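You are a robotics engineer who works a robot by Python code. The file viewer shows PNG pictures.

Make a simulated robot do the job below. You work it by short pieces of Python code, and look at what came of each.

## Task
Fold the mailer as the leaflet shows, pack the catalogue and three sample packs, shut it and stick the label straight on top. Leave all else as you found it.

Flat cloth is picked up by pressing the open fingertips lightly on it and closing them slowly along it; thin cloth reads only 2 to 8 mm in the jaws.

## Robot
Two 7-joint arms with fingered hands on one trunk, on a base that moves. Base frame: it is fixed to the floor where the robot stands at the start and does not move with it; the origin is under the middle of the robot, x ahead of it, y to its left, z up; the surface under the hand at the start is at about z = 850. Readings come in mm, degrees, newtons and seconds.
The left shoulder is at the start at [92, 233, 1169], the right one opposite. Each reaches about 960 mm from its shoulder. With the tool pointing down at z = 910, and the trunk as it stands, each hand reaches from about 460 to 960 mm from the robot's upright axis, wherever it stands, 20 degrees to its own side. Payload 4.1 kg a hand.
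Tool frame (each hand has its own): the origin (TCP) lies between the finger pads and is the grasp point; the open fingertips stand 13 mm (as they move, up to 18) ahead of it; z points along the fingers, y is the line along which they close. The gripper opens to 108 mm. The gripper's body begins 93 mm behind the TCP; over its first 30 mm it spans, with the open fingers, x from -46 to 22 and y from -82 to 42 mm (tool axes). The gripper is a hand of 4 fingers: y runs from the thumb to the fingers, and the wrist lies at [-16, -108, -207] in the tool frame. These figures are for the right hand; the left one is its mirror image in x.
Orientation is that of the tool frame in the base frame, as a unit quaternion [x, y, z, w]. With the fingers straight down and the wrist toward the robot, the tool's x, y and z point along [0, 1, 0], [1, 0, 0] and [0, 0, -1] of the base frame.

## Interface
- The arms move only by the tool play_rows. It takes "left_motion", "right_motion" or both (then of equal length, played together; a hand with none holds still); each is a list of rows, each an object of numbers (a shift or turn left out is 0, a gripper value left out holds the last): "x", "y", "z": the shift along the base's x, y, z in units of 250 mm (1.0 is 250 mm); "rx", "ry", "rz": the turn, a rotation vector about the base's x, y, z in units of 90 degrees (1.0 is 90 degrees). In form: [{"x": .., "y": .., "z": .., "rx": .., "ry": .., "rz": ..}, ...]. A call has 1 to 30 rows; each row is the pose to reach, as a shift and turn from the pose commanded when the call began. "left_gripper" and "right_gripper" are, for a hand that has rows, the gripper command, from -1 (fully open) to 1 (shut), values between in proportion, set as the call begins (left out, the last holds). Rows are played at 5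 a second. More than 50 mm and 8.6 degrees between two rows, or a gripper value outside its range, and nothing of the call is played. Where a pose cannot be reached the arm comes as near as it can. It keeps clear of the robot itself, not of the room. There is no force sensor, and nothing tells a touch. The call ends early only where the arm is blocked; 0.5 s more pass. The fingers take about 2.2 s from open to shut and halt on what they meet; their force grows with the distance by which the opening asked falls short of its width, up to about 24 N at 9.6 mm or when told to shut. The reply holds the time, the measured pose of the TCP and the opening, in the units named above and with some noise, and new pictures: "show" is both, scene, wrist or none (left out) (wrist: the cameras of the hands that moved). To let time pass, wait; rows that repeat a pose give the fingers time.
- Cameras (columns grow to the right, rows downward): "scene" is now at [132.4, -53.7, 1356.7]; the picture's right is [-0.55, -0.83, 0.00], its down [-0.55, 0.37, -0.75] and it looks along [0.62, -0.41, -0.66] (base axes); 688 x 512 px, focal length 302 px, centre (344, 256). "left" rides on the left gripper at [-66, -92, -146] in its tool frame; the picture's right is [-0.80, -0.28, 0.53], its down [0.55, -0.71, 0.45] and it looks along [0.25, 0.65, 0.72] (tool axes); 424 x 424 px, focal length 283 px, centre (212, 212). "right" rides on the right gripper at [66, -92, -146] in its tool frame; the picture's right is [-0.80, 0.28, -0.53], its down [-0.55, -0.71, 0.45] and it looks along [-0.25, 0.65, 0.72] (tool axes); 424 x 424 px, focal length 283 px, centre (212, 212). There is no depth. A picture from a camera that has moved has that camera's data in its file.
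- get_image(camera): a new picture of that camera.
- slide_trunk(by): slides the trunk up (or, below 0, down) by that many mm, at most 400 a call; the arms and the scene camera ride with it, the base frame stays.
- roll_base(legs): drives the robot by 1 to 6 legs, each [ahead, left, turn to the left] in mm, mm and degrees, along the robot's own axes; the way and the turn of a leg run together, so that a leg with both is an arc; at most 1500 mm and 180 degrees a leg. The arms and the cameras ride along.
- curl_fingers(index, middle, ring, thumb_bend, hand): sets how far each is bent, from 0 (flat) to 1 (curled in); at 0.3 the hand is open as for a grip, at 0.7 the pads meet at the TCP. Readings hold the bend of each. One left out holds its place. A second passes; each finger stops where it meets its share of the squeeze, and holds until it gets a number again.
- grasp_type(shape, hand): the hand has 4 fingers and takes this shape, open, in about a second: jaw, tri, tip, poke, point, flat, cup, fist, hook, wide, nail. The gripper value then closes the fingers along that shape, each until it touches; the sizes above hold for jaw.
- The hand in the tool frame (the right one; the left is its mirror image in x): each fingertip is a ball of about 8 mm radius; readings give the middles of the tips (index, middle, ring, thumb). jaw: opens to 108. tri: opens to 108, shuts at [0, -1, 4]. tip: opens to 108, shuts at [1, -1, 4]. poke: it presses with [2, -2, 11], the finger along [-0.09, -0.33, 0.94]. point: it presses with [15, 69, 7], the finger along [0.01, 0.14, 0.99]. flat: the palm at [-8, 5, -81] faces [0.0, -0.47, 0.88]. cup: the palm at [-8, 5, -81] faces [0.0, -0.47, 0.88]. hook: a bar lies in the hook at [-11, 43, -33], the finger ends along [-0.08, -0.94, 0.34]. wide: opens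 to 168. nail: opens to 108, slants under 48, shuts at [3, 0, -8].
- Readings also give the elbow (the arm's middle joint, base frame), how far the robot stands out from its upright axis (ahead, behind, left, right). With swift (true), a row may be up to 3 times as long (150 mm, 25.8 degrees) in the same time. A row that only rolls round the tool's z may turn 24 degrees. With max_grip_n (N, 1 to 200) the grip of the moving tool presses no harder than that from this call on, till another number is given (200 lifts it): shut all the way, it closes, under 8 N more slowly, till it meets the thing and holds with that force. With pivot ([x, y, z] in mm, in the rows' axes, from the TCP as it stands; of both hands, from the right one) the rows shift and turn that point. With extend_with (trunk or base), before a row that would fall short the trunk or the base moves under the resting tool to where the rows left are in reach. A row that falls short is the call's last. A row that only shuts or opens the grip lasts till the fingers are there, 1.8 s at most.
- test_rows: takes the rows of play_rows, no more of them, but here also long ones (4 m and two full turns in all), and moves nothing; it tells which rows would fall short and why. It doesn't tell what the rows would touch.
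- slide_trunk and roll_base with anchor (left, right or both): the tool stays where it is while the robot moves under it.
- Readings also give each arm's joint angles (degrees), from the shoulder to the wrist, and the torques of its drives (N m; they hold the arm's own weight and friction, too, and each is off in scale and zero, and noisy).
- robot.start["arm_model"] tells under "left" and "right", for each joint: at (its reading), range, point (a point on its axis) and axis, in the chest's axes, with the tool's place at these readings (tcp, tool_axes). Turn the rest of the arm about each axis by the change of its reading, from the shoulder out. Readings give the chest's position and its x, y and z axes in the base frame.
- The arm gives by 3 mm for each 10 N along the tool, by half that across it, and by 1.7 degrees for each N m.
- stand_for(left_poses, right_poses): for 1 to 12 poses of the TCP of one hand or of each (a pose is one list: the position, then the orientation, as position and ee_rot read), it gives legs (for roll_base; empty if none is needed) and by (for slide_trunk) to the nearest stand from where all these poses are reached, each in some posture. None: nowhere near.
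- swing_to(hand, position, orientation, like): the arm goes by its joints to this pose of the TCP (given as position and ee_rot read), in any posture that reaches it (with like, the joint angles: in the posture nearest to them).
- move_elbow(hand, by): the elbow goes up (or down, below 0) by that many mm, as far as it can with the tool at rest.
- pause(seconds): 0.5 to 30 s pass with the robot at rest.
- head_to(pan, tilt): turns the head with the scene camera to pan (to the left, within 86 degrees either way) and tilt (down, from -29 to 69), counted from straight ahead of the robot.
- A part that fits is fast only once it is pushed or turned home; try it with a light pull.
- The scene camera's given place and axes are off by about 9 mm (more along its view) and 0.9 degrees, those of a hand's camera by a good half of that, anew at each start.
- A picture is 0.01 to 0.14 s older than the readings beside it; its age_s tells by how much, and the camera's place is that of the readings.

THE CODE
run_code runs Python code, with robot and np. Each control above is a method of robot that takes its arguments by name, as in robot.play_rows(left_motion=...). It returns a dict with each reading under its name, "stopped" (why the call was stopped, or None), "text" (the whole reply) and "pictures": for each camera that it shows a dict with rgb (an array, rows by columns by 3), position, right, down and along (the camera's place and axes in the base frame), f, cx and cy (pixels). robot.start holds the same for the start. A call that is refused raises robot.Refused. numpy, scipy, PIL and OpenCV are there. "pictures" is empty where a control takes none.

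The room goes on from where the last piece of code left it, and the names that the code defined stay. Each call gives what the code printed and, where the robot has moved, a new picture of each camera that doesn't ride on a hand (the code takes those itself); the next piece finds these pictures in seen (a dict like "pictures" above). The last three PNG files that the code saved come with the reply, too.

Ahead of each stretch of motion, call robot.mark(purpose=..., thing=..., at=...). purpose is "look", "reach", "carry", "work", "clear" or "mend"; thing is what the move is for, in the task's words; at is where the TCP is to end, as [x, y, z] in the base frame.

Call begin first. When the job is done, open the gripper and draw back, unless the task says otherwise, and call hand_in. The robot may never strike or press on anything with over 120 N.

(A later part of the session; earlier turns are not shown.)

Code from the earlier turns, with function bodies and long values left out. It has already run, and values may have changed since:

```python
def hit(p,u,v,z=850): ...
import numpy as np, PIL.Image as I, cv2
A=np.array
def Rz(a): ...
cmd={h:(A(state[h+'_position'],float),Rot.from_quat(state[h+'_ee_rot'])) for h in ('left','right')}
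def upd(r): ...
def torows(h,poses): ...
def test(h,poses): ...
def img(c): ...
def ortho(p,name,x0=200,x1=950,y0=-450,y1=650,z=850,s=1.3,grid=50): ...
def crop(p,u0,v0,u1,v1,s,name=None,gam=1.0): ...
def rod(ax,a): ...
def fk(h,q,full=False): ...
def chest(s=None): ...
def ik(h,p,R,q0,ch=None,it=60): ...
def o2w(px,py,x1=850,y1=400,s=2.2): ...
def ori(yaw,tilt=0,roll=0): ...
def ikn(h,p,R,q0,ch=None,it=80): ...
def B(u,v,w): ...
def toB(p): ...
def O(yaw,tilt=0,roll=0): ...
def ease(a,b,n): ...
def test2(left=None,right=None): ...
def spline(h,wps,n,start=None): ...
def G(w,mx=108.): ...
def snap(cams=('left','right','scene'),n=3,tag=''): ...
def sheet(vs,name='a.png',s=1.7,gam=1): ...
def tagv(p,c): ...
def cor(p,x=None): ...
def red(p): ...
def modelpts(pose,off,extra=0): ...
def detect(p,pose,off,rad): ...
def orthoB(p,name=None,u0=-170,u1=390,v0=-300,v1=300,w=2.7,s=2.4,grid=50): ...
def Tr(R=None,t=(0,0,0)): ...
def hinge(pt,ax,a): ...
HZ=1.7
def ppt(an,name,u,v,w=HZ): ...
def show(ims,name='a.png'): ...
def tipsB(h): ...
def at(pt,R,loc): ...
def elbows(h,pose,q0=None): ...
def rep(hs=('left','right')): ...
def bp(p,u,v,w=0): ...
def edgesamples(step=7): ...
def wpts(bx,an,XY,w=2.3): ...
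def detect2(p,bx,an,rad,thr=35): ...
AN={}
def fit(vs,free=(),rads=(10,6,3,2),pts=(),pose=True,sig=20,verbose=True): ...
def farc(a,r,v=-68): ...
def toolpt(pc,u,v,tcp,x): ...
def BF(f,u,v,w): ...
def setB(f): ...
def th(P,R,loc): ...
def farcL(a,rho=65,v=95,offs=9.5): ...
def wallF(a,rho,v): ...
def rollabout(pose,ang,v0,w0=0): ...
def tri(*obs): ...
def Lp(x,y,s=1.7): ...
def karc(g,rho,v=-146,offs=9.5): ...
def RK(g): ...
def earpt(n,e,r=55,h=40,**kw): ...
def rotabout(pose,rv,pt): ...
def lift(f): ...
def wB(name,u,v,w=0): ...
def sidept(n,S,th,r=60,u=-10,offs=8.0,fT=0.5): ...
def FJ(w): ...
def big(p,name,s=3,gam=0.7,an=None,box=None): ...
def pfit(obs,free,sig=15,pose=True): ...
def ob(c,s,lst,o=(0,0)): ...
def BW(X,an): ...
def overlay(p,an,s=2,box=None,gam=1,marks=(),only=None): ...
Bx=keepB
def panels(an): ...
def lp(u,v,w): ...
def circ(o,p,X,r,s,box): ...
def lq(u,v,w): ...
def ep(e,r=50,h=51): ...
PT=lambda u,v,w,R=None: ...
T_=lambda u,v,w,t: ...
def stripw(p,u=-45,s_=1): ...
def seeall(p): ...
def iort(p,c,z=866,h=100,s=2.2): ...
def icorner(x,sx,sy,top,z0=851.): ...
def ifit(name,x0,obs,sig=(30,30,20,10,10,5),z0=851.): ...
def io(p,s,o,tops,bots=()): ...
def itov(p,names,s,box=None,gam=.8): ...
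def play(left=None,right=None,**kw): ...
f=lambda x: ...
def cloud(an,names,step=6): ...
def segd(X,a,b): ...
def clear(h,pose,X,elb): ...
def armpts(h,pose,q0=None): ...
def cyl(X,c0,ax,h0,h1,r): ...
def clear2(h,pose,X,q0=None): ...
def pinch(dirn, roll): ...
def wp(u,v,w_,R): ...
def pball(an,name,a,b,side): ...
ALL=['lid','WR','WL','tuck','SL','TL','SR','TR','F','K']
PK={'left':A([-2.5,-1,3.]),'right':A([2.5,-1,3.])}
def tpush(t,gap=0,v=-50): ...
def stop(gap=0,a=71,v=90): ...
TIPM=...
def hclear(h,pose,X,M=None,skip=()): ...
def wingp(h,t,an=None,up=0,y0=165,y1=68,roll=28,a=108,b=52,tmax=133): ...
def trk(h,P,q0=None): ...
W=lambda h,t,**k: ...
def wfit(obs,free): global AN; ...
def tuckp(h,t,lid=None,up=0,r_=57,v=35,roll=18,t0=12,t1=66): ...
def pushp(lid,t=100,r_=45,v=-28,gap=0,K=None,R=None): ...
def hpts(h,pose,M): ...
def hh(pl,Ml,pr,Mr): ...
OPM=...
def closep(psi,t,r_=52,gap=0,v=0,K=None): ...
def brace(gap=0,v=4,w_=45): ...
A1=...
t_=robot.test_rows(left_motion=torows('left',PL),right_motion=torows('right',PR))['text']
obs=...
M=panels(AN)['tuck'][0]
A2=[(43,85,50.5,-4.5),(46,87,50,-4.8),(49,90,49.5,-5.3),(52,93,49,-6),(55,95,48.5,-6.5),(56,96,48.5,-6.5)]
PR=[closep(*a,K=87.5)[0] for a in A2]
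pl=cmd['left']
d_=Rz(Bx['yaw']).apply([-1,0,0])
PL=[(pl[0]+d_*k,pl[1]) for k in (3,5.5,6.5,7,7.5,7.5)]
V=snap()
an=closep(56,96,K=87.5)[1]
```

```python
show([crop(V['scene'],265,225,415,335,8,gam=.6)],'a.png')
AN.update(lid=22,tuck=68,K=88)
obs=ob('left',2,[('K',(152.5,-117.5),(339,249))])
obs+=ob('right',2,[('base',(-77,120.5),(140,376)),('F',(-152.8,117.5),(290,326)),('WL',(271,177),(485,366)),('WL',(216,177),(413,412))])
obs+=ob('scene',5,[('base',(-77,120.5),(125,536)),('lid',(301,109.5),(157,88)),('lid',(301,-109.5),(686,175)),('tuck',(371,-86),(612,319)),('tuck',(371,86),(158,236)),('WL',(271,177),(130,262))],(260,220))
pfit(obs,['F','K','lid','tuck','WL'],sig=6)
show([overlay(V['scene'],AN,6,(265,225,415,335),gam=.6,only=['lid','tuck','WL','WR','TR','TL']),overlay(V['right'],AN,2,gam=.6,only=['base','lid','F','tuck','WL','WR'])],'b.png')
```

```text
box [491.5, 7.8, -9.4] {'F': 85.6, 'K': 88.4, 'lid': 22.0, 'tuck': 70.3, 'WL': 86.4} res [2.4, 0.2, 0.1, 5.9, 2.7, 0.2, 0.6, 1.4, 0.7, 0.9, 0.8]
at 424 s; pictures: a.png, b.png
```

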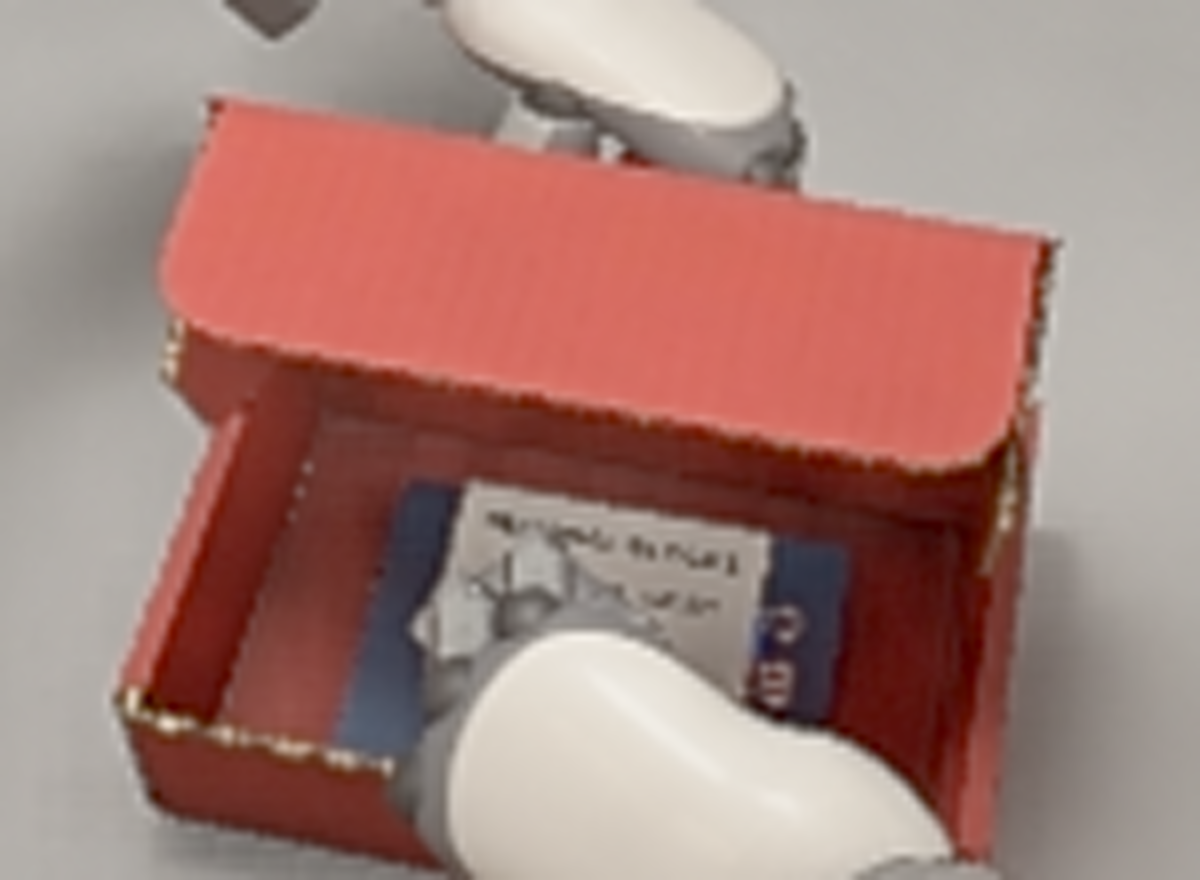

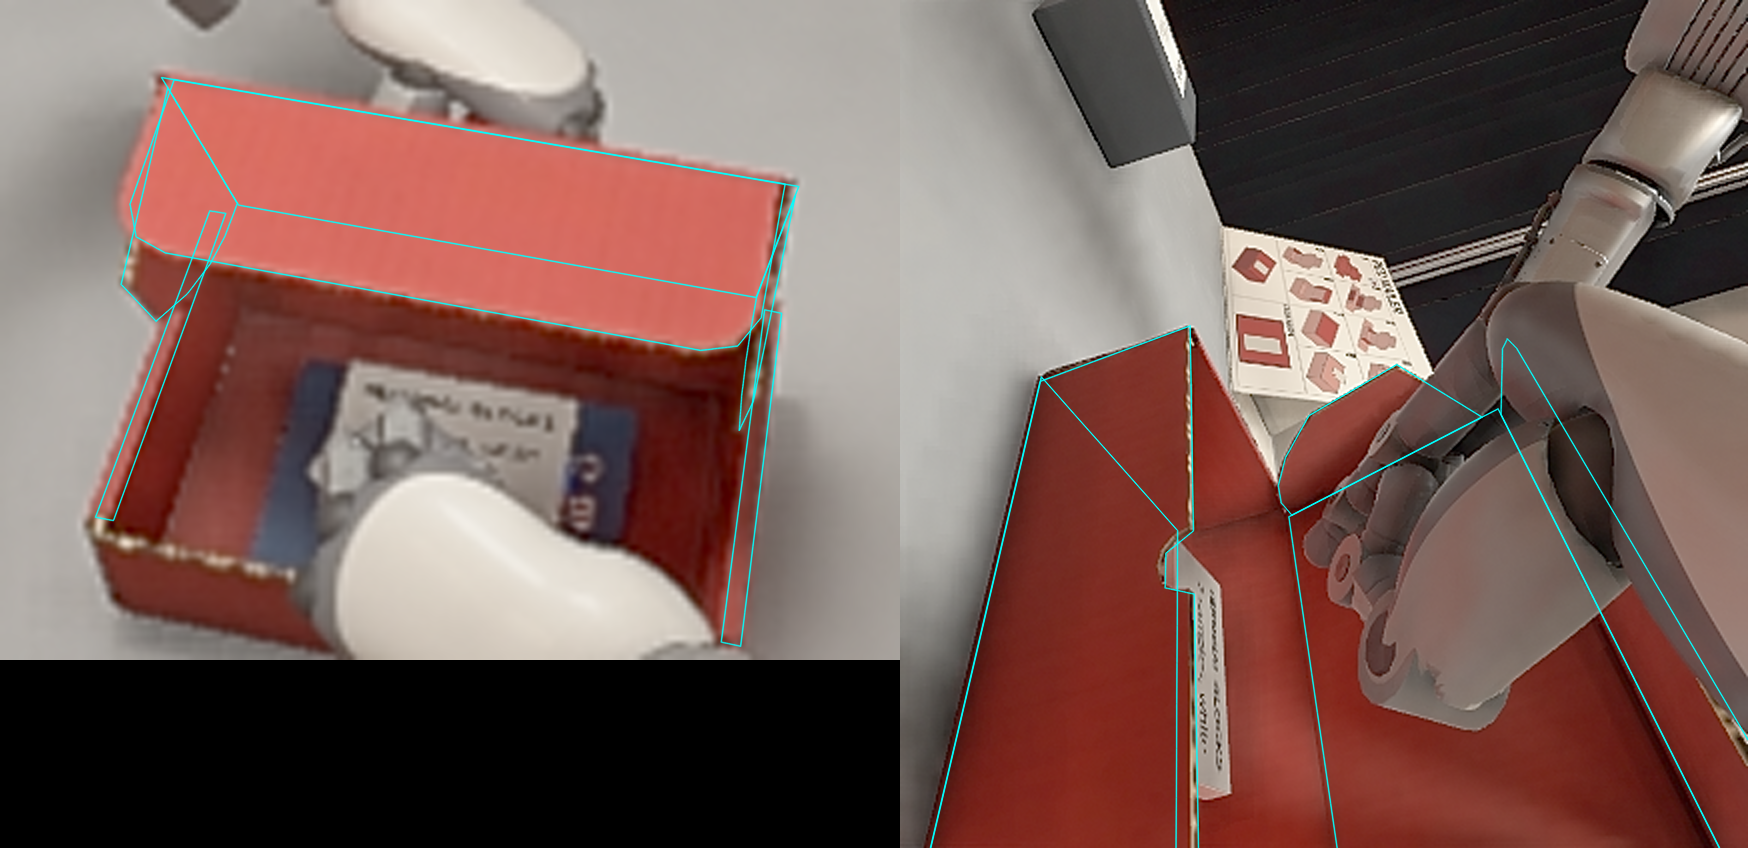

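```python
AN['WL']=88.9
TI,TT=A([1.,42,4.3]),A([-4.,-42,3])
STM={**TIPM,'idip':((3,48,-16),10),'ipip':((5,52,-42),11),'ip1':((7,40,-62),11),'tip_':((-5,-48,-18),11),'tb':((-6,-54,-45),14)}
from scipy.optimize import brentq
def strad(psi,t,r_=48,gt=0,gi=0,v=-2,yaw=24,K=88,roll=0):
    an={**AN,'tuck':t,'lid':psi+90-K,'K':K}; Pn=panels(an); Ml=np.linalg.inv(Pn['lid'][0])
    Pt=BW((Pn['tuck'][0]@A([301+r_,v,HZ-9-gt,1]))[None,:3],an)[0]
    def idx(tl): R=O(yaw,tl,roll); return (Ml@np.r_[toB(Pt+R.apply(TI-TT)),1])[:3]
    tl=brentq(lambda x:idx(x)[2]-(HZ-9-gi),psi-85,psi+10)
    return th(Pt,O(yaw,tl,roll),TT),an,tl,301-idx(tl)[0]
q0=None
for a in ((20,70,50),(30,73,50),(40,78,49),(48,85,49),(55,93,48),(60,97,48),(64,97,47),(68,97,45)):
    p,an,tl,back_=strad(*a); Xt=cloud(an,ALL,5); d,q0,er=clear2('right',p,Xt,q0)
    print(a,toB(p[0]).round(),round(tl),round(back_),hclear('right',p,Xt,STM),hh(cmd['left'],OPM,p,STM),q0.round(),round(er))
p0=strad(20,70,50,gt=8,gi=8)[0]
PR0=spline('right',[(B(-92,-25,170),O(70,20,-30)),(B(-70,-35,255),O(48,2,-14))],10)
PR1=spline('right',[(p0[0]-p0[1].apply([0,0,48]),p0[1]),p0],9,start=PR0[-1])
X1=cloud(AN,ALL,5); print([hclear('right',p,X1)[1] for p in PR0],[hclear('right',p,X1,OPM)[1] for p in PR0[-1:]+PR1])
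print(test('right',PR0+PR1+[strad(*a)[0] for a in ((30,73,50),(40,78,49),(48,85,49),(55,93,48),(60,97,48),(68,97,45))])[:200])
```

```text
(20, 70, 50) [ 13.  18. 213.] -22 29 ('idip', 15) 21 [  55.   23.  -52.  119.   51. -112.   73.] 0
(30, 73, 50) [-10.  19. 199.] -11 29 ('idip', 16) 23 [  51.   24.  -59.  128.   37. -109.   77.] 0
(40, 78, 49) [-27.  19. 179.] -1 32 ('mpip', 15) 33 [  48.   25.  -69.  132.   20. -107.   80.] 0
(48, 85, 49) [-37.  18. 159.] 8 35 ('mpip', 9) 46 [  45.   26.  -78.  133.    4. -103.   83.] 0
(55, 93, 48) [-41.  18. 140.] 14 42 ('mpip', 3) 56 [ 43.  27. -84. 131.  -8. -99.  85.] 0
(60, 97, 48) [-43.  17. 128.] 19 46 ('mpip', 1) 64 [ 41.  28. -87. 129. -16. -97.  87.] 0
(64, 97, 47) [-45.  17. 119.] 21 47 ('mpip', 1) 70 [ 40.  28. -89. 128. -20. -96.  89.] 0
(68, 97, 45) [-46.  17. 111.] 23 49 ('mpip', 2) 75 [ 39.  28. -91. 126. -23. -94.  90.] 0
[40, 40, 40, 43, 47, 46, 44, 45, 47, 51] [29, 36, 44, 51, 60, 65, 61, 49, 35, 17]
right hand would fall short: row 5, 6, 7, 8, 9, 10, 11, 12, 13, 14, 15, 16, 17, 18, 19, 20, 21 (row 5: joint 4 at its end (1 is at the shoulder); short by 15.0 mm and 5.0 degrees; another posture of t
at 424 s; pictures: scene
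```

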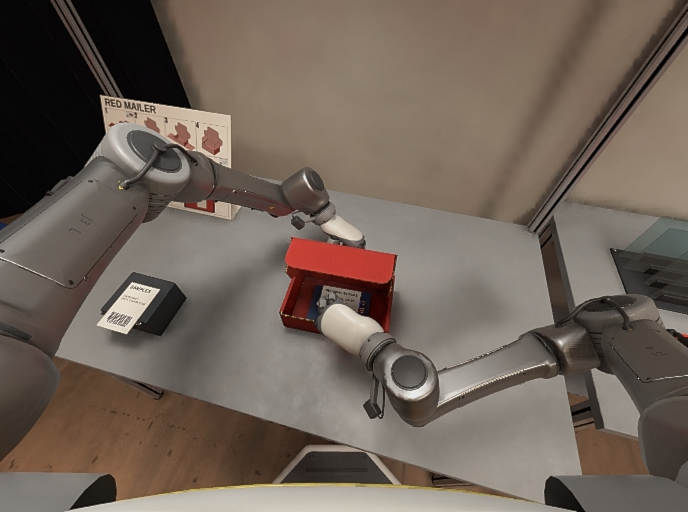

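```python
TI,TT=A([9.,42,4.3]),A([-4.5,-42,3])
JM=dict(idip=((9,48,-16),10),ipip=((9,52,-42),11),mt=((-10,42,4),8),mdip=((-10,48,-16),10),mpip=((-10,53,-42),11),rt=((-28,42,0),8),rpip=((-29,52,-45),11),mcp=((9,28,-80),13),mmcp=((-12,30,-82),13),rmcp=((-33,26,-86),14),tip_=((-5,-48,-18),11),tb=((-6,-54,-45),14),tb2=((-6,-52,-72),17),th=((-8,-58,-108),23),pa=((-12,5,-105),32),pb=((-13,-30,-130),33),pc=((-15,-65,-158),36),cam=((66,-92,-146),22))
SQ=((20,70,50),(30,73,50),(40,78,49),(48,85,49),(55,93,48),(60,97,48),(64,97,47),(68,97,45))
for yaw,roll in ((24,0),(24,10),(32,6)):
    q0=None; print(yaw,roll)
    for a in SQ[::2]+SQ[-1:]:
        p,an,tl,back_=strad(*a,yaw=yaw,roll=roll); Xt=cloud(an,ALL,5); d,q0,er=clear2('right',p,Xt,q0)
        print('  ',a,toB(p[0]).round(),round(tl),round(back_),hclear('right',p,Xt,JM),hh(cmd['left'],OPM,p,JM),q0.round(),round(er))
    p0=strad(20,70,50,gt=8,gi=8,yaw=yaw,roll=roll)[0]
    PR0=spline('right',[(B(-70,-8,185),O(82,24,-22)),(B(-52,-8,250),O(74,14,-2)),(B(-22,2,285),O(58,0,4))],12)
    PR1=spline('right',[(p0[0]-p0[1].apply([0,0,45]),p0[1]),p0],9,start=PR0[-1])
    print([hclear('right',p,X1)[1] for p in PR0],[hclear('right',p,X1,JM)[1] for p in PR0[-1:]+PR1])
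    print(test('right',PR0+PR1+[strad(*a,yaw=yaw,roll=roll)[0] for a in SQ[1:]])[:170])
```

```text
24 0
   (20, 70, 50) [ 14.  19. 216.] -19 24 ('mt', 9) 17 [  54.   23.  -52.  121.   47. -112.   73.] 0
   (40, 78, 49) [-28.  19. 181.] 1 26 ('mt', 7) 34 [  47.   25.  -70.  133.   16. -107.   80.] 0
   (55, 93, 48) [-41.  18. 142.] 16 37 ('mt', 6) 57 [ 41.  27. -84. 131. -11. -99.  85.] 0
   (64, 97, 47) [-46.  17. 120.] 23 42 ('mt', 5) 70 [ 39.  28. -89. 127. -23. -95.  88.] 0
   (68, 97, 45) [-47.  17. 112.] 24 45 ('mt', 4) 75 [ 38.  28. -90. 126. -25. -94.  89.] 0
[34, 26, 15, 12, 21, 25, 35, 47, 57, 65, 71, 75] [56, 60, 64, 69, 73, 70, 61, 45, 29, 18]
every row is in reach
right fingertips at the last pose, as now bent (base frame): [[448.0, 35.0, 960.0], [427.0, 17.0, 1008.0], [425.0, -2.0, 1015.0], [426.0, 33.0, 1002
24 10
   (20, 70, 50) [ 14.  18. 215.] -21 24 ('mt', 6) 20 [  54.   29.  -52.  122.   54. -101.   78.] 0
   (40, 78, 49) [-27.  19. 180.] 0 26 ('mt', 5) 36 [ 45.  30. -67. 135.  20. -96.  84.] 0
   (55, 93, 48) [-41.  18. 141.] 15 37 ('mt', 4) 57 [ 36.  32. -78. 133.  -9. -87.  86.] 0
   (64, 97, 47) [-45.  17. 120.] 21 42 ('mt', 2) 71 [ 32.  32. -82. 129. -22. -81.  88.] 0
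   (68, 97, 45) [-46.  17. 112.] 22 45 ('mt', 2) 75 [ 31.  32. -83. 127. -25. -80.  89.] 0
[34, 26, 15, 12, 21, 25, 35, 47, 57, 65, 71, 75] [56, 59, 64, 70, 74, 72, 62, 46, 28, 16]
every row is in reach
right fingertips at the last pose, as now bent (base frame): [[448.0, 35.0, 960.0], [432.0, 8.0, 1006.0], [431.0, -11.0, 1010.0], [429.0, 25.0, 1002
32 6
   (20, 70, 50) [ 11.  24. 221.] -12 12 ('mt', 10) 13 [ 56.  31. -58. 127.  47. -97.  73.] 0
   (40, 78, 49) [-31.  23. 185.] 7 14 ('mt', 8) 39 [ 46.  32. -72. 136.  13. -92.  78.] 0
   (55, 93, 48) [-45.  22. 144.] 19 27 ('mt', 6) 61 [ 37.  33. -81. 133. -14. -82.  81.] 0
   (64, 97, 47) [-49.  21. 122.] 25 33 ('mt', 4) 73 [ 32.  33. -84. 129. -25. -76.  83.] 0
   (68, 97, 45) [-50.  21. 113.] 25 36 ('mt', 4) 77 [ 32.  34. -84. 127. -27. -75.  84.] 0
[34, 26, 15, 12, 21, 25, 35, 47, 57, 65, 71, 75] [56, 59, 64, 68, 71, 68, 60, 45, 30, 19]
every row is in reach
right fingertips at the last pose, as now bent (base frame): [[445.0, 40.0, 962.0], [429.0, 13.0, 1008.0], [429.0, -6.0, 1012.0], [424.0, 29.0, 1003
at 424 s; pictures: scene
```

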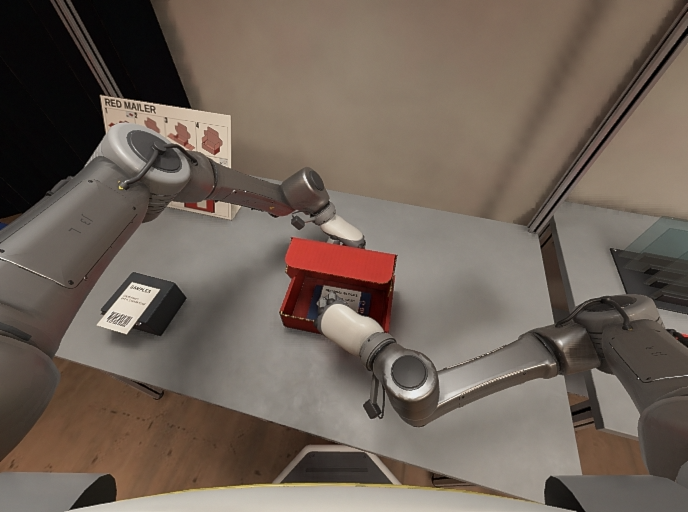

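```python
SK=dict(yaw=24,roll=10)
p0=strad(20.4,70,50,gt=4,gi=4,**SK)[0]
PR0=spline('right',[(B(-77,-6,185),O(82,24,-20)),(B(-56,-8,252),O(74,14,-2)),(B(-22,2,285),O(58,0,4))],11)
PR1=spline('right',[(p0[0]-p0[1].apply([0,0,45]),p0[1]),p0],10,start=PR0[-1])
t_=test('right',PR0+PR1); print(t_[:60],[hclear('right',p,X1)[1] for p in PR0])
if t_.startswith('every'):
    robot.mark(purpose='mend',thing='lid of the mailer',at=p0[0].tolist())
    play(right=PR0,quiet=True)
    upd(robot.grasp_type(shape='jaw',hand='right'))
    play(right=PR1,rg=G(68),max_grip_n=200); rep(['right'])
    V=snap()
    show([overlay(V['left'],AN,2,gam=.7,only=['base','lid','K']),overlay(V['right'],AN,2,gam=.7,only=['base','lid','F','tuck','WL','WR'])],'a.png')
```

```text
every row is in reach
right fingertips at the last pose, as  [35, 29, 20, 17, 26, 33, 46, 58, 66, 71, 75]
right at [ 508.1   24.5 1071.5] err [ 0.6  0.8 -0.4] 0.1 w 67.9 q [97.8, 44.0, -104.8, 127.2, 60.2, -53.7, 107.0] elb [452.4, -348.3, 1444.2]
right tcpB [ 13.7  19.2 220.5] err [ 0.5  0.9 -0.4] rot [-0.1 -0.1 -0. ] w 67.9 tipsB [[45.4, 43.5, 206.5], [52.5, 27.5, 203.3], [60.5, 9.3, 204.1], [-23.9, -0.7, 229.3]] 
    loc [[8.8, 41.2, 3.5], [-9.0, 42.2, 3.5], [-28.4, 41.9, -0.6], [-3.6, -43.1, 3.5]] tq [20.03, 7.69, 8.71, 0.71, -1.08, 0.02, -0.09] elb [452.4, -348.3, 1444.2]
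at 430 s; pictures: scene, a.png
```

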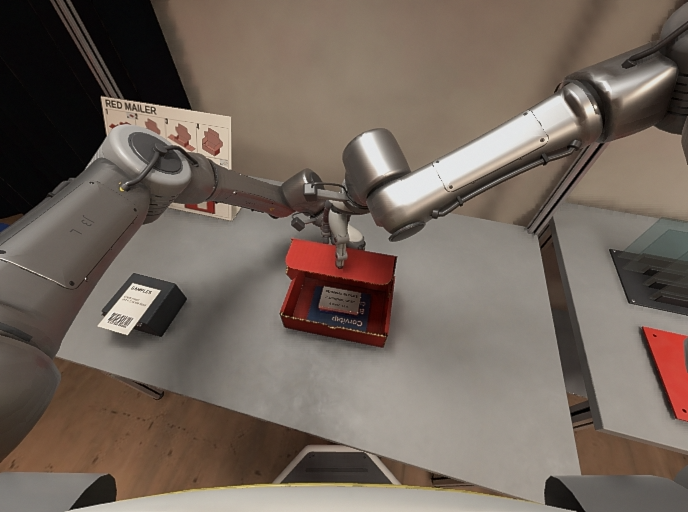

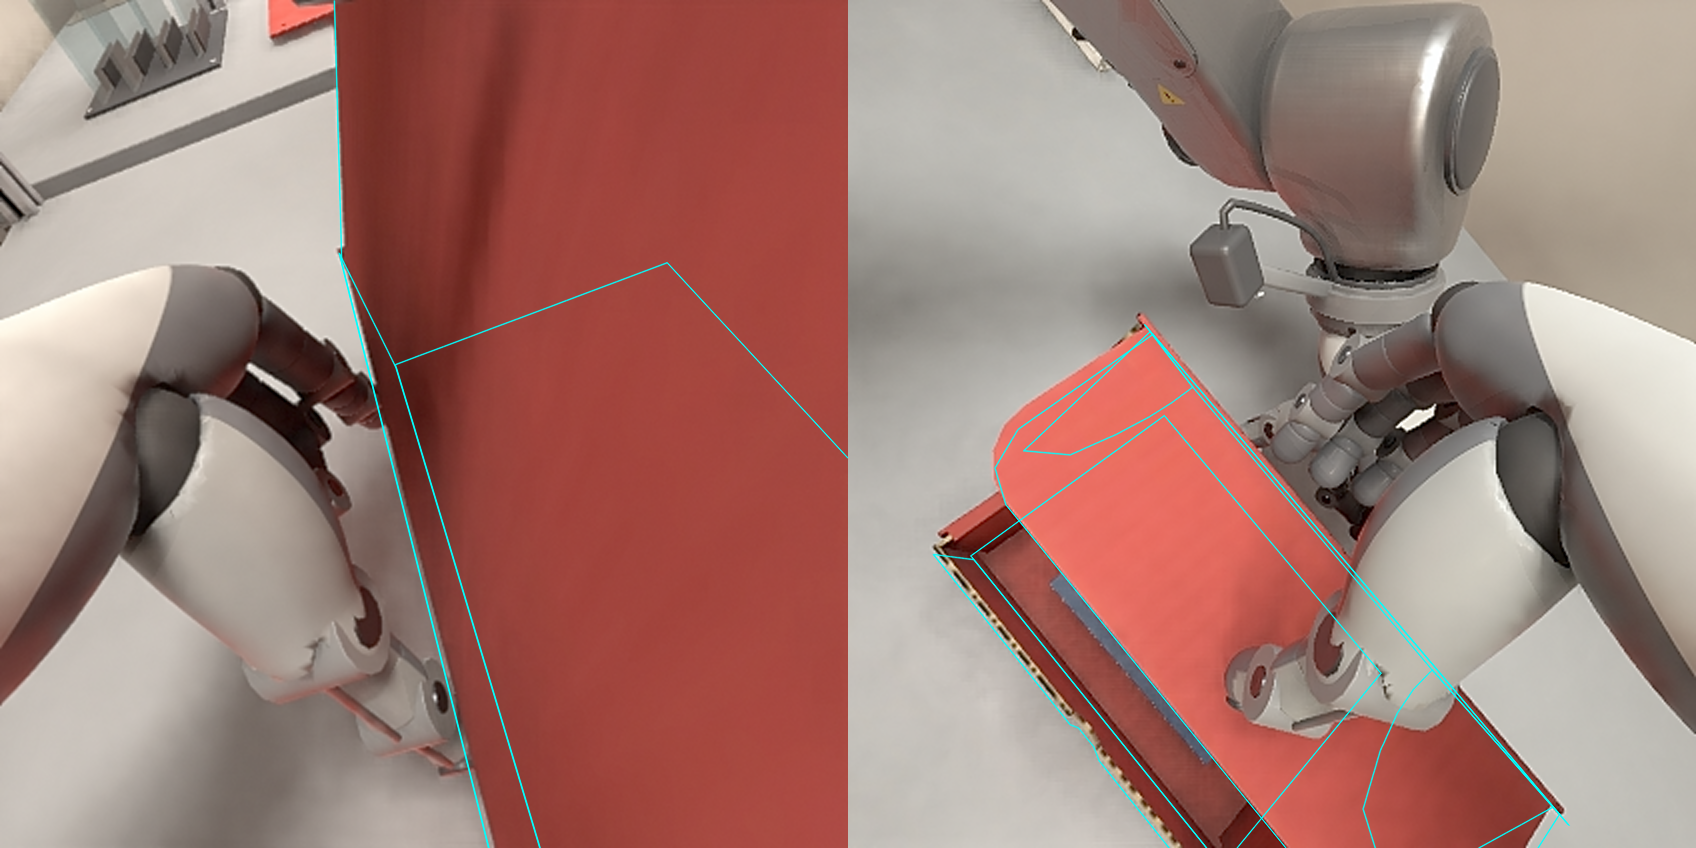

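```python
S1=[(22,70,50,0,0),(27,72,50,-1,-1),(32,73,50,-1,-1),(37,75,50,-1.5,-1.5),(42,77,49,-1.5,-1.5),(46,79,49,-2,-2),(49,81,49,-2,-2),(50,82,49,-2,-2)]
robot.mark(purpose='work',thing='lid of the mailer',at=strad(68,97,45,**SK)[0][0].tolist())
play(right=[strad(*a,**SK)[0] for a in S1],quiet=True); rep()
V=snap(); an=strad(50,82,**SK)[1]
show([overlay(V['left'],an,2,gam=.7,only=['base','lid','K']),overlay(V['right'],an,2,gam=.7,only=['base','lid','F','tuck','WL','WR'])],'a.png')
big(V['scene'],'b.png',s=5,gam=.7,an=an,box=(260,220,430,370))
```

```text
left tcpB [85.   7.2 49.2] err [1.3 1.5 0.5] rot [-0.1  0.1 -0.1] w 102.3 tipsB [[87.0, -51.1, 44.8], [108.7, 12.3, 95.4], [128.3, 17.2, 98.5], [86.9, 68.2, 45.0]] 
    loc [[-0.2, 58.3, 4.5], [8.4, -3.8, -51.3], [26.3, -7.5, -60.4], [6.7, -60.8, 2.5]] tq [38.3, 4.99, 5.06, 1.7, 0.81, 0.56, -0.28] elb [445.9, 280.8, 1282.2]
right tcpB [-40.5  19.1 156.4] err [-0.6  0.7  1.5] rot [ 0.2 -0.1 -0.4] w 69.5 tipsB [[-7.1, 43.9, 159.1], [1.9, 27.3, 156.4], [5.6, 9.4, 156.0], [-78.0, -0.5, 146.6]] 
    loc [[8.7, 40.6, 4.4], [-10.3, 41.8, 3.9], [-27.9, 38.0, 0.7], [-3.6, -43.1, 3.5]] tq [16.69, 6.15, 7.07, 4.11, -1.22, -0.38, -0.1] elb [457.4, -342.9, 1307.6]
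at 432 s; pictures: scene, a.png, b.png
```

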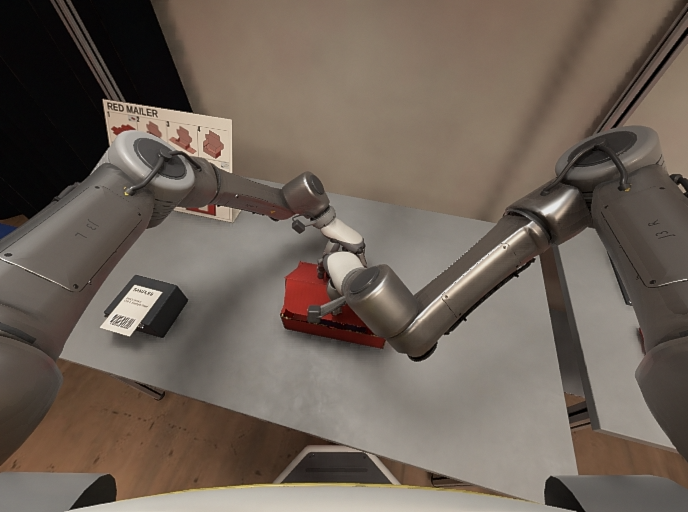

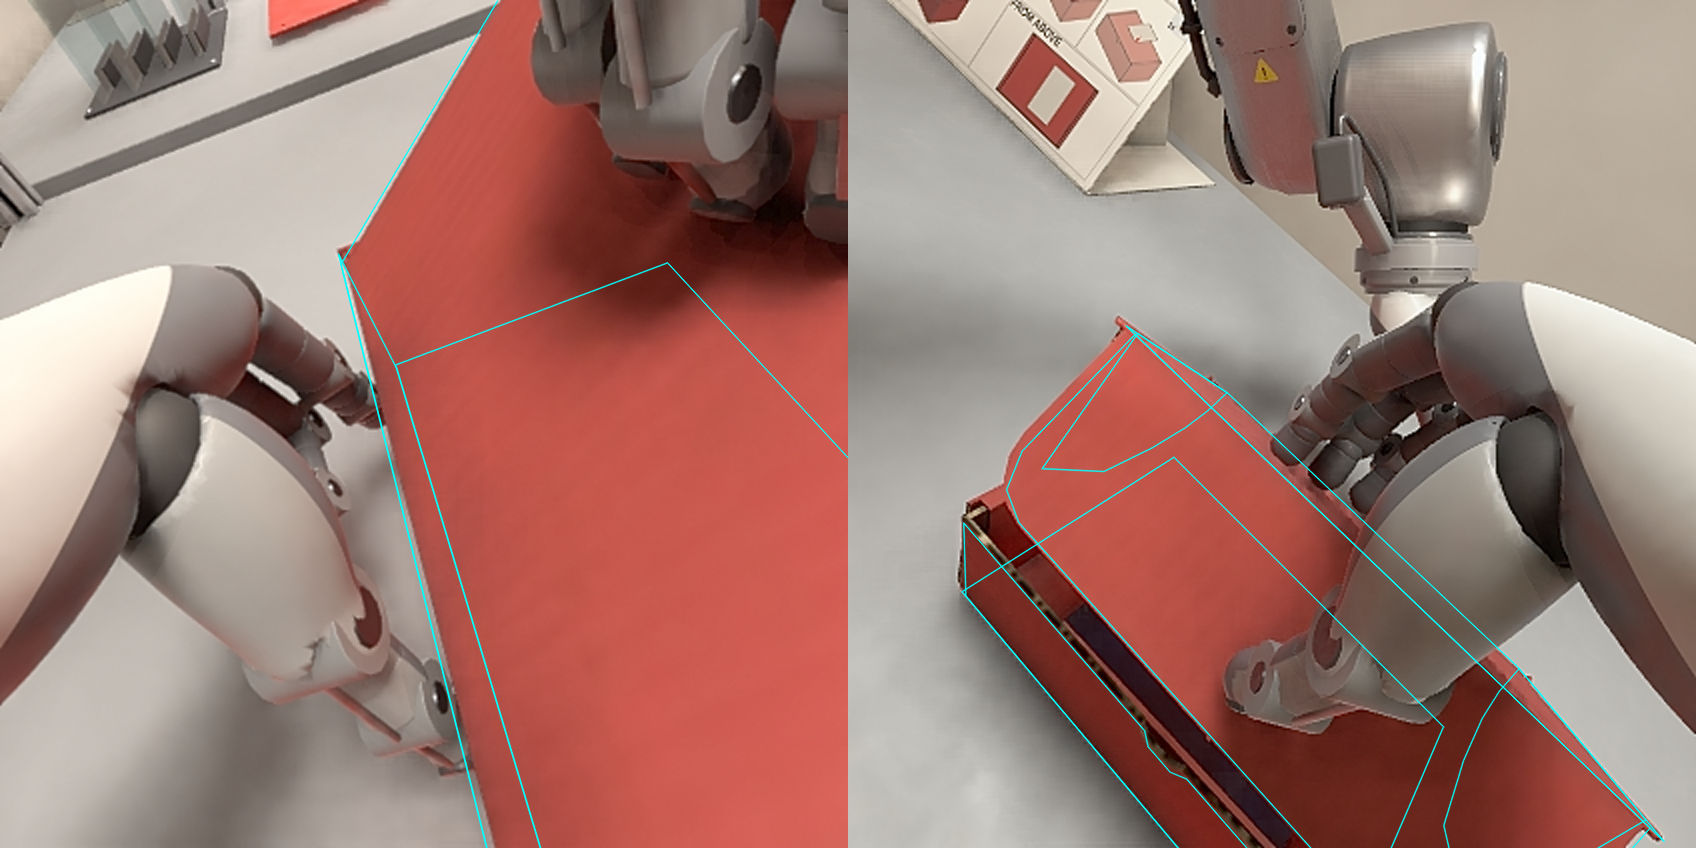

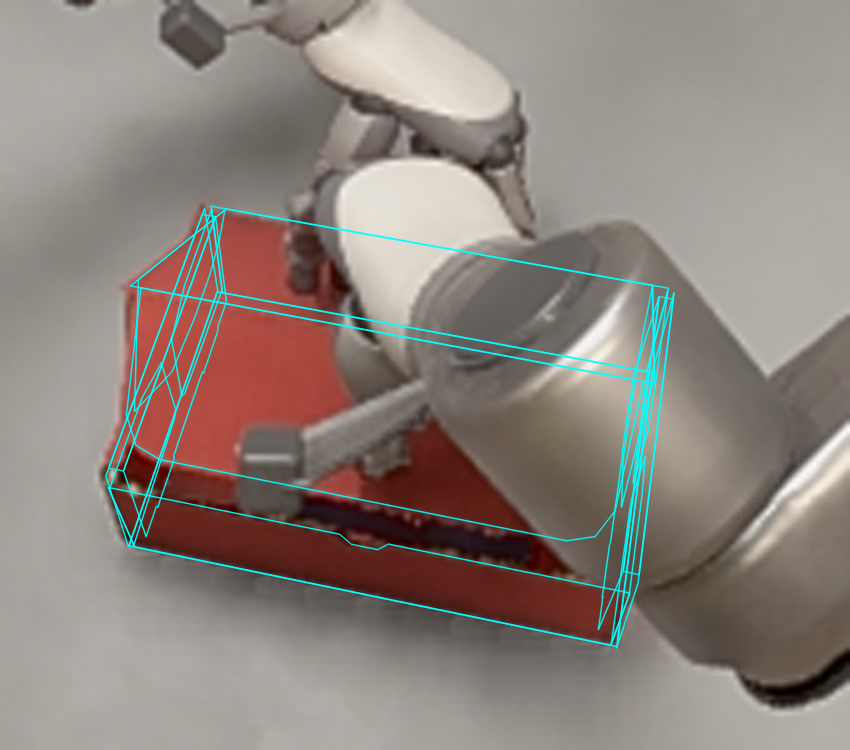

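```python
AN.update(an)
obs=ob('right',2,[('base',(-77,120.5),(112,586)),('F',(-152.8,117.5),(117,514)),('K',(152.5,117.5),(365,377)),('K',(152.5,-117.5),(682,678)),('lid',(301,111),(270,318)),('lid',(301,-111),(813,838)),('tuck',(371,86),(166,520))])
obs+=ob('scene',5,[('base',(-77,120.5),(129,545)),('base',(-77,-120.5),(616,646)),('lid',(301,111),(124,287))],(260,220))
obs+=ob('left',2,[('K',(152.5,-117.5),(339,249))])
pfit(obs,['F','K','lid','tuck'],sig=4)
print(toB(BW(A([ppt(AN,'lid',152.5,0),ppt(AN,'lid',301,0),ppt(AN,'tuck',371,0),ppt(AN,'F',-152.8,0)]),AN)).round(1))
M=panels(AN)['tuck'][0]; print('thumb in tuck',(np.linalg.inv(M)@np.r_[tipsB('right')[3],1]).round(1),'index on lid',(np.linalg.inv(panels(AN)['lid'][0])@np.r_[tipsB('right')[0],1]).round(1))
S2=[(51,85,49,-3,-2),(52.5,89,49,-4,-2),(54,92,48.5,-5,-2),(56,95,48,-6,-2),(58,97,48,-6.5,-2)]
PR=[strad(*a,**SK)[0] for a in S2]; print([toB(p[0]).round(1).tolist() for p in [cmd['right']]+PR])
play(right=PR,quiet=True); rep()
V=snap(); an=strad(58,97,**SK)[1]
show([overlay(V['left'],an,2,gam=.7,only=['base','lid','K']),overlay(V['right'],an,2,gam=.7,only=['base','lid','F','tuck'])],'a.png')
big(V['scene'],'b.png',s=5,gam=.7,an=an,box=(260,220,430,370))
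```

```text
box [493.2, 10.0, -9.4] {'F': 86.4, 'K': 89.2, 'lid': 50.8, 'tuck': 82.5} res [0.7, 0.8, 2.8, 2.3, 0.4, 0.7, 1.2, 0.9, 0.9, 0.7, 4.0]
[[ 77.3  -0.   77.9]
 [-36.4   0.  173.4]
 [-88.1   0.  126.1]
 [-81.1   0.   78. ]]
thumb in tuck [350.7  -3.   -7.5   1. ] index on lid [270.4  41.4  -5.4   1. ]
[[-41.2, 15.9, 154.9], [-39.0, 18.2, 150.6], [-37.8, 18.1, 144.7], [-36.4, 18.0, 139.5], [-35.0, 17.9, 133.4], [-34.8, 17.7, 128.2]]
left tcpB [83.9  5.1 49.3] err [1.5 1.8 0.6] rot [-0.  -0.2 -0.1] w 104.9 tipsB [[85.9, -53.2, 44.8], [107.4, 10.1, 95.6], [127.0, 15.0, 98.8], [85.8, 66.1, 45.1]] 
    loc [[-0.2, 58.3, 4.5], [8.4, -3.8, -51.3], [26.3, -7.5, -60.4], [6.7, -60.8, 2.5]] tq [38.08, 5.18, 5.09, 2.25, 0.66, 0.7, -0.29] elb [449.2, 282.2, 1283.2]
right tcpB [-35.6  17.2 127.9] err [-0.8 -0.5 -0.3] rot [-0.1  0.1 -0.1] w 64.2 tipsB [[-4.6, 40.4, 135.1], [2.5, 24.2, 131.7], [6.0, 4.9, 130.9], [-71.0, -3.7, 114.0]] 
    loc [[8.1, 38.3, 3.8], [-9.9, 37.4, 4.0], [-28.6, 32.8, 0.3], [-5.3, -43.0, 2.5]] tq [17.26, 7.62, 6.1, 4.19, -1.04, -1.03, -0.09] elb [451.9, -338.6, 1273.2]
at 434 s; pictures: scene, a.png, b.png
```

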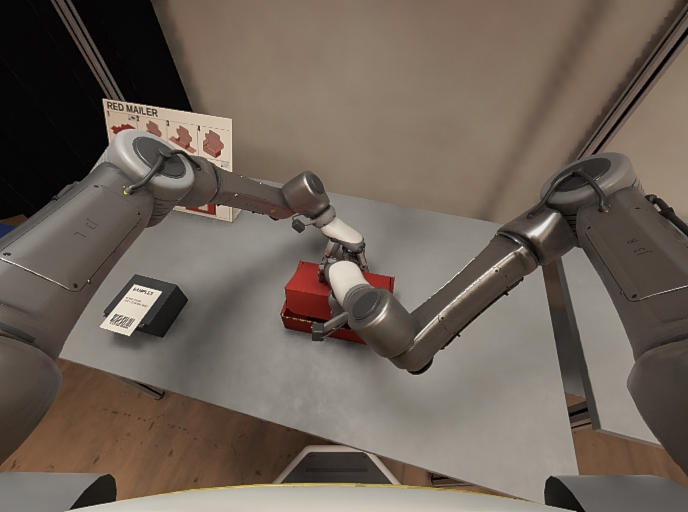

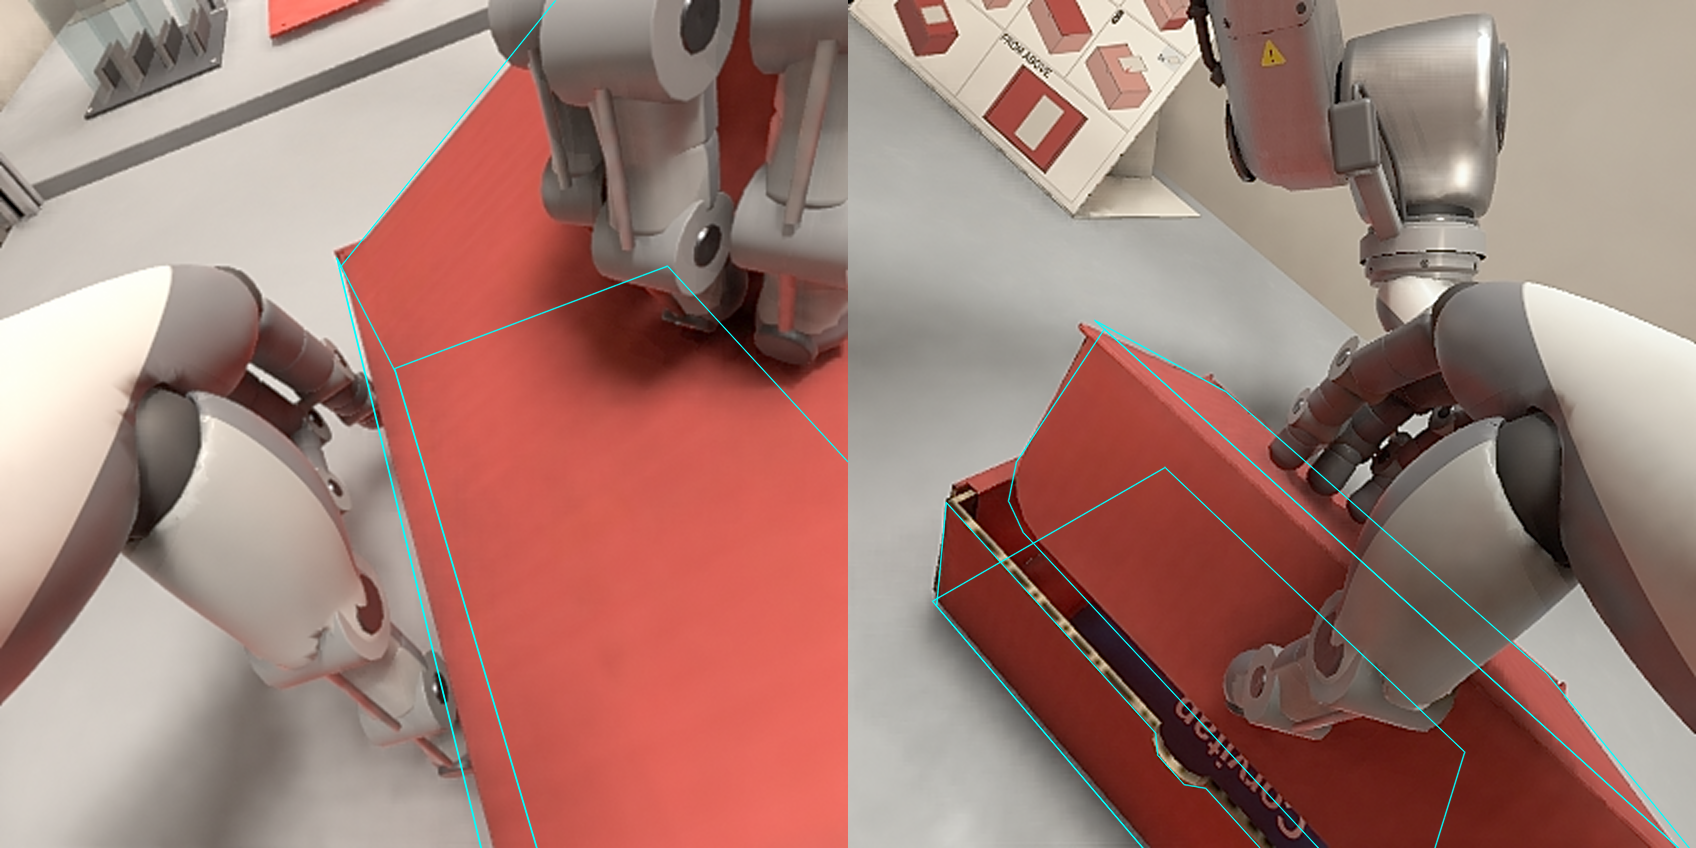

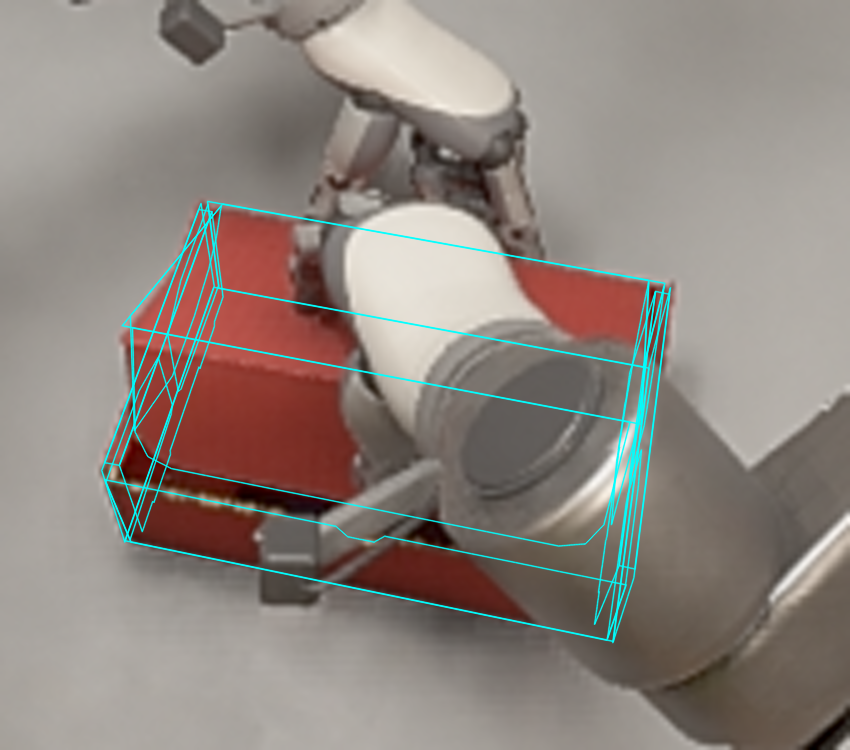

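```python
import inspect
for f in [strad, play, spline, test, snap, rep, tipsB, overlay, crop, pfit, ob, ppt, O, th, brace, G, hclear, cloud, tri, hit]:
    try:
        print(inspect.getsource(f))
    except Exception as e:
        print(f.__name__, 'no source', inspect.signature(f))
print(SK, AN, TI, TT)
V=snap(['scene','right','left'],1)
print(type(V), len(V))
```

```text
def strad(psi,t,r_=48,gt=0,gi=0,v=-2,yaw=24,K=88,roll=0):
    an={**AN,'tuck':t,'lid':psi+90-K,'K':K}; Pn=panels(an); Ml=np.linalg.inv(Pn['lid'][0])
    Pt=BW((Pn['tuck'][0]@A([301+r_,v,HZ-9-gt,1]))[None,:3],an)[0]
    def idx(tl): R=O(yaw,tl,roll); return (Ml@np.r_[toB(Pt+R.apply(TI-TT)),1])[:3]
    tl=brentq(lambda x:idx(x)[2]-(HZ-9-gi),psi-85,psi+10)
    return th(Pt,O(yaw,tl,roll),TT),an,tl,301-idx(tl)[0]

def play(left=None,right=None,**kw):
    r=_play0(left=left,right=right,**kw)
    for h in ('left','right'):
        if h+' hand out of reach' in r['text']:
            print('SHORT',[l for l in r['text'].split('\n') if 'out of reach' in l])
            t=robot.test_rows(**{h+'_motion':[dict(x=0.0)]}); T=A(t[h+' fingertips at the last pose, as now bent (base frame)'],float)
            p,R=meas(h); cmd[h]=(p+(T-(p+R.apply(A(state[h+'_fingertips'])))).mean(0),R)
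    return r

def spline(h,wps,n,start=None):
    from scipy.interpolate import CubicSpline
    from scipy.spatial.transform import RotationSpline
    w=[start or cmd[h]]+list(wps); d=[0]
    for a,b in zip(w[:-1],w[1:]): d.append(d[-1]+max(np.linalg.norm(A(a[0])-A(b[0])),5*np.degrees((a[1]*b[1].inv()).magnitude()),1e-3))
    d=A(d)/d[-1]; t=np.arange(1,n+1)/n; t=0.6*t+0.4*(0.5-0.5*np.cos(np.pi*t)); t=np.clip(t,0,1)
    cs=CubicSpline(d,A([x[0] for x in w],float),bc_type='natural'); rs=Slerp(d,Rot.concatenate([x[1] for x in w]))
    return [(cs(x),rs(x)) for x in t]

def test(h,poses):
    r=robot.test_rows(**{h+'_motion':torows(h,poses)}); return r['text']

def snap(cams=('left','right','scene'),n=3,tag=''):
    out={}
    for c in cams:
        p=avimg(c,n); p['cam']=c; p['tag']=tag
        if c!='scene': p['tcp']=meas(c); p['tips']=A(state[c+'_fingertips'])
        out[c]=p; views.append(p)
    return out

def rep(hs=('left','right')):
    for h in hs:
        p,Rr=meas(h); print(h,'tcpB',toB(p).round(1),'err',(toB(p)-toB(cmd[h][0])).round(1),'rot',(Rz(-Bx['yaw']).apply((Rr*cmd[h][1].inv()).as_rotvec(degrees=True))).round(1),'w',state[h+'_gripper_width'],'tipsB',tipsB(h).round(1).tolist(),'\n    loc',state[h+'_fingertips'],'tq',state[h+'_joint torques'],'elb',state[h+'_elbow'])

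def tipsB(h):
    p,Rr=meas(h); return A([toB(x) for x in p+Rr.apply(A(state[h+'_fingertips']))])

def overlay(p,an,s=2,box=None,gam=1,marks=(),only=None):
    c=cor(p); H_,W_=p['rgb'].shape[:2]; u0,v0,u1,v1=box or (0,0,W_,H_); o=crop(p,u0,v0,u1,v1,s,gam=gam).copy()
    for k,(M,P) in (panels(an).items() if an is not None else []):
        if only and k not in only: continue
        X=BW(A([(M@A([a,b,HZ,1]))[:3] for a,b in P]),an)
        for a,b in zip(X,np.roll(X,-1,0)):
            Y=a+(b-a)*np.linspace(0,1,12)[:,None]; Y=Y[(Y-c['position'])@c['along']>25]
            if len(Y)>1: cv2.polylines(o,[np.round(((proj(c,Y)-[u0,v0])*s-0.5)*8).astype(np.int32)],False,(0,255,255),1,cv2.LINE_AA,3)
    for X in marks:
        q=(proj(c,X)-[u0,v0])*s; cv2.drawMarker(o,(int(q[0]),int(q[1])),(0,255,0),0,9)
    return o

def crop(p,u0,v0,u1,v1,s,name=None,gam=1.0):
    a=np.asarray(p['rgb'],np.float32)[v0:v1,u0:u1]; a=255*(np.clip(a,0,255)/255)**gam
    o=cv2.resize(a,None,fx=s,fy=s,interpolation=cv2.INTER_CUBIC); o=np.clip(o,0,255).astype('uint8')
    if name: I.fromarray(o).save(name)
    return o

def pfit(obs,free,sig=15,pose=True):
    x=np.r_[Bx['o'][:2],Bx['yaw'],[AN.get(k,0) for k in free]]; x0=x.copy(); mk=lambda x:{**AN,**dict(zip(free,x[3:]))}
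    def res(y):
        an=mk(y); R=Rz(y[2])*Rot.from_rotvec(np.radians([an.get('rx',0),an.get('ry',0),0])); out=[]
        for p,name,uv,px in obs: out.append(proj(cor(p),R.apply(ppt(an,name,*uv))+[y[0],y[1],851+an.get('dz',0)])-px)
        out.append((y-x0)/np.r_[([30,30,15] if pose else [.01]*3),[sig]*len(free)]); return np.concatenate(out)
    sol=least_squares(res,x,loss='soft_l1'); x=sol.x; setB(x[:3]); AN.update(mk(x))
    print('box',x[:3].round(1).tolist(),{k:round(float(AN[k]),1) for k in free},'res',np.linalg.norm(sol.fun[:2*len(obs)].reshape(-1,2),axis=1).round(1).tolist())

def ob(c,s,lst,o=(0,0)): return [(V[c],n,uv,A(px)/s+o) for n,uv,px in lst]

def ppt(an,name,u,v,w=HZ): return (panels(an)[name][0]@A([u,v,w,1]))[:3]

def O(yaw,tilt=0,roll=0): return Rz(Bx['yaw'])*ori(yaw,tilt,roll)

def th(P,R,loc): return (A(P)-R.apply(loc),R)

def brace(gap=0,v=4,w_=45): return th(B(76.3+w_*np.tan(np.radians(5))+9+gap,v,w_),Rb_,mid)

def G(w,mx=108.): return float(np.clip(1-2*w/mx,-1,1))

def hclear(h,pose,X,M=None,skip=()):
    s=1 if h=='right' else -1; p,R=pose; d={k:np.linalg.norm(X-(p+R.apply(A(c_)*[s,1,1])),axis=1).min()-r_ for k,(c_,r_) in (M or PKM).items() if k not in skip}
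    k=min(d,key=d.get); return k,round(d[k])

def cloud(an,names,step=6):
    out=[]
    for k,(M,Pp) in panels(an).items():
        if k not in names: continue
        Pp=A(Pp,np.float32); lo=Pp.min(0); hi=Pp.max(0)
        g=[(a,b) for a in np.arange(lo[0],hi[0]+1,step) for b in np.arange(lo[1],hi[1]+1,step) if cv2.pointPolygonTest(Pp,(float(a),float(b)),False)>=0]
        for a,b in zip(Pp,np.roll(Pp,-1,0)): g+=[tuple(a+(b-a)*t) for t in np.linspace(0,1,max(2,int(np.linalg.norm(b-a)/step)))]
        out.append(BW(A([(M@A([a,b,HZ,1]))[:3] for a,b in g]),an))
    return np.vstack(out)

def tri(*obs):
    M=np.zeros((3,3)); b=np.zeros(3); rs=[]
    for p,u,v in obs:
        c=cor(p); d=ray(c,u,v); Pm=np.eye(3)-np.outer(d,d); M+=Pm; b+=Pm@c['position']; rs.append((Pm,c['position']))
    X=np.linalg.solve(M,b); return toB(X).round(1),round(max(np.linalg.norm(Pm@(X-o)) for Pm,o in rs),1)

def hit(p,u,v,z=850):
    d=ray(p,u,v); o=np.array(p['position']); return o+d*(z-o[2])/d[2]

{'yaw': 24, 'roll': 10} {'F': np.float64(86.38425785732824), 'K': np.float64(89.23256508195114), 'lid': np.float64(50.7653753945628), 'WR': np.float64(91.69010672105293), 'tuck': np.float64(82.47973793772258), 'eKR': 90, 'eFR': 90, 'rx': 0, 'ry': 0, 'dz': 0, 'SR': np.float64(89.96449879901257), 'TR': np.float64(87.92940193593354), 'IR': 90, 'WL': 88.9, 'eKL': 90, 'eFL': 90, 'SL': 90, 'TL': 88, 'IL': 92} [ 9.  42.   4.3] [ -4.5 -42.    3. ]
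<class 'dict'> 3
at 434 s; pictures: none, as the robot has not moved
```

```python
I.fromarray(crop(V['right'],0,0,424,424,2,gam=0.8)).save('r.png')
I.fromarray(crop(V['left'],0,0,424,424,2,gam=0.8)).save('l.png')
I.fromarray(crop(V['scene'],0,0,688,512,2,gam=0.8)).save('s.png')
rep()
```

```text
left tcpB [83.9  5.1 49.3] err [1.5 1.8 0.6] rot [-0.  -0.2 -0.1] w 104.9 tipsB [[85.9, -53.2, 44.8], [107.4, 10.1, 95.6], [127.0, 15.0, 98.8], [85.8, 66.1, 45.1]] 
    loc [[-0.2, 58.3, 4.5], [8.4, -3.8, -51.3], [26.3, -7.5, -60.4], [6.7, -60.8, 2.5]] tq [38.08, 5.18, 5.09, 2.25, 0.66, 0.7, -0.29] elb [449.2, 282.2, 1283.2]
right tcpB [-35.6  17.2 127.9] err [-0.8 -0.5 -0.3] rot [-0.1  0.1 -0.1] w 64.2 tipsB [[-4.6, 40.4, 135.1], [2.5, 24.2, 131.7], [6.0, 4.9, 130.9], [-71.0, -3.7, 114.0]] 
    loc [[8.1, 38.3, 3.8], [-9.9, 37.4, 4.0], [-28.6, 32.8, 0.3], [-5.3, -43.0, 2.5]] tq [17.26, 7.62, 6.1, 4.19, -1.04, -1.03, -0.09] elb [451.9, -338.6, 1273.2]
at 434 s; pictures: r.png, l.png, s.png
```

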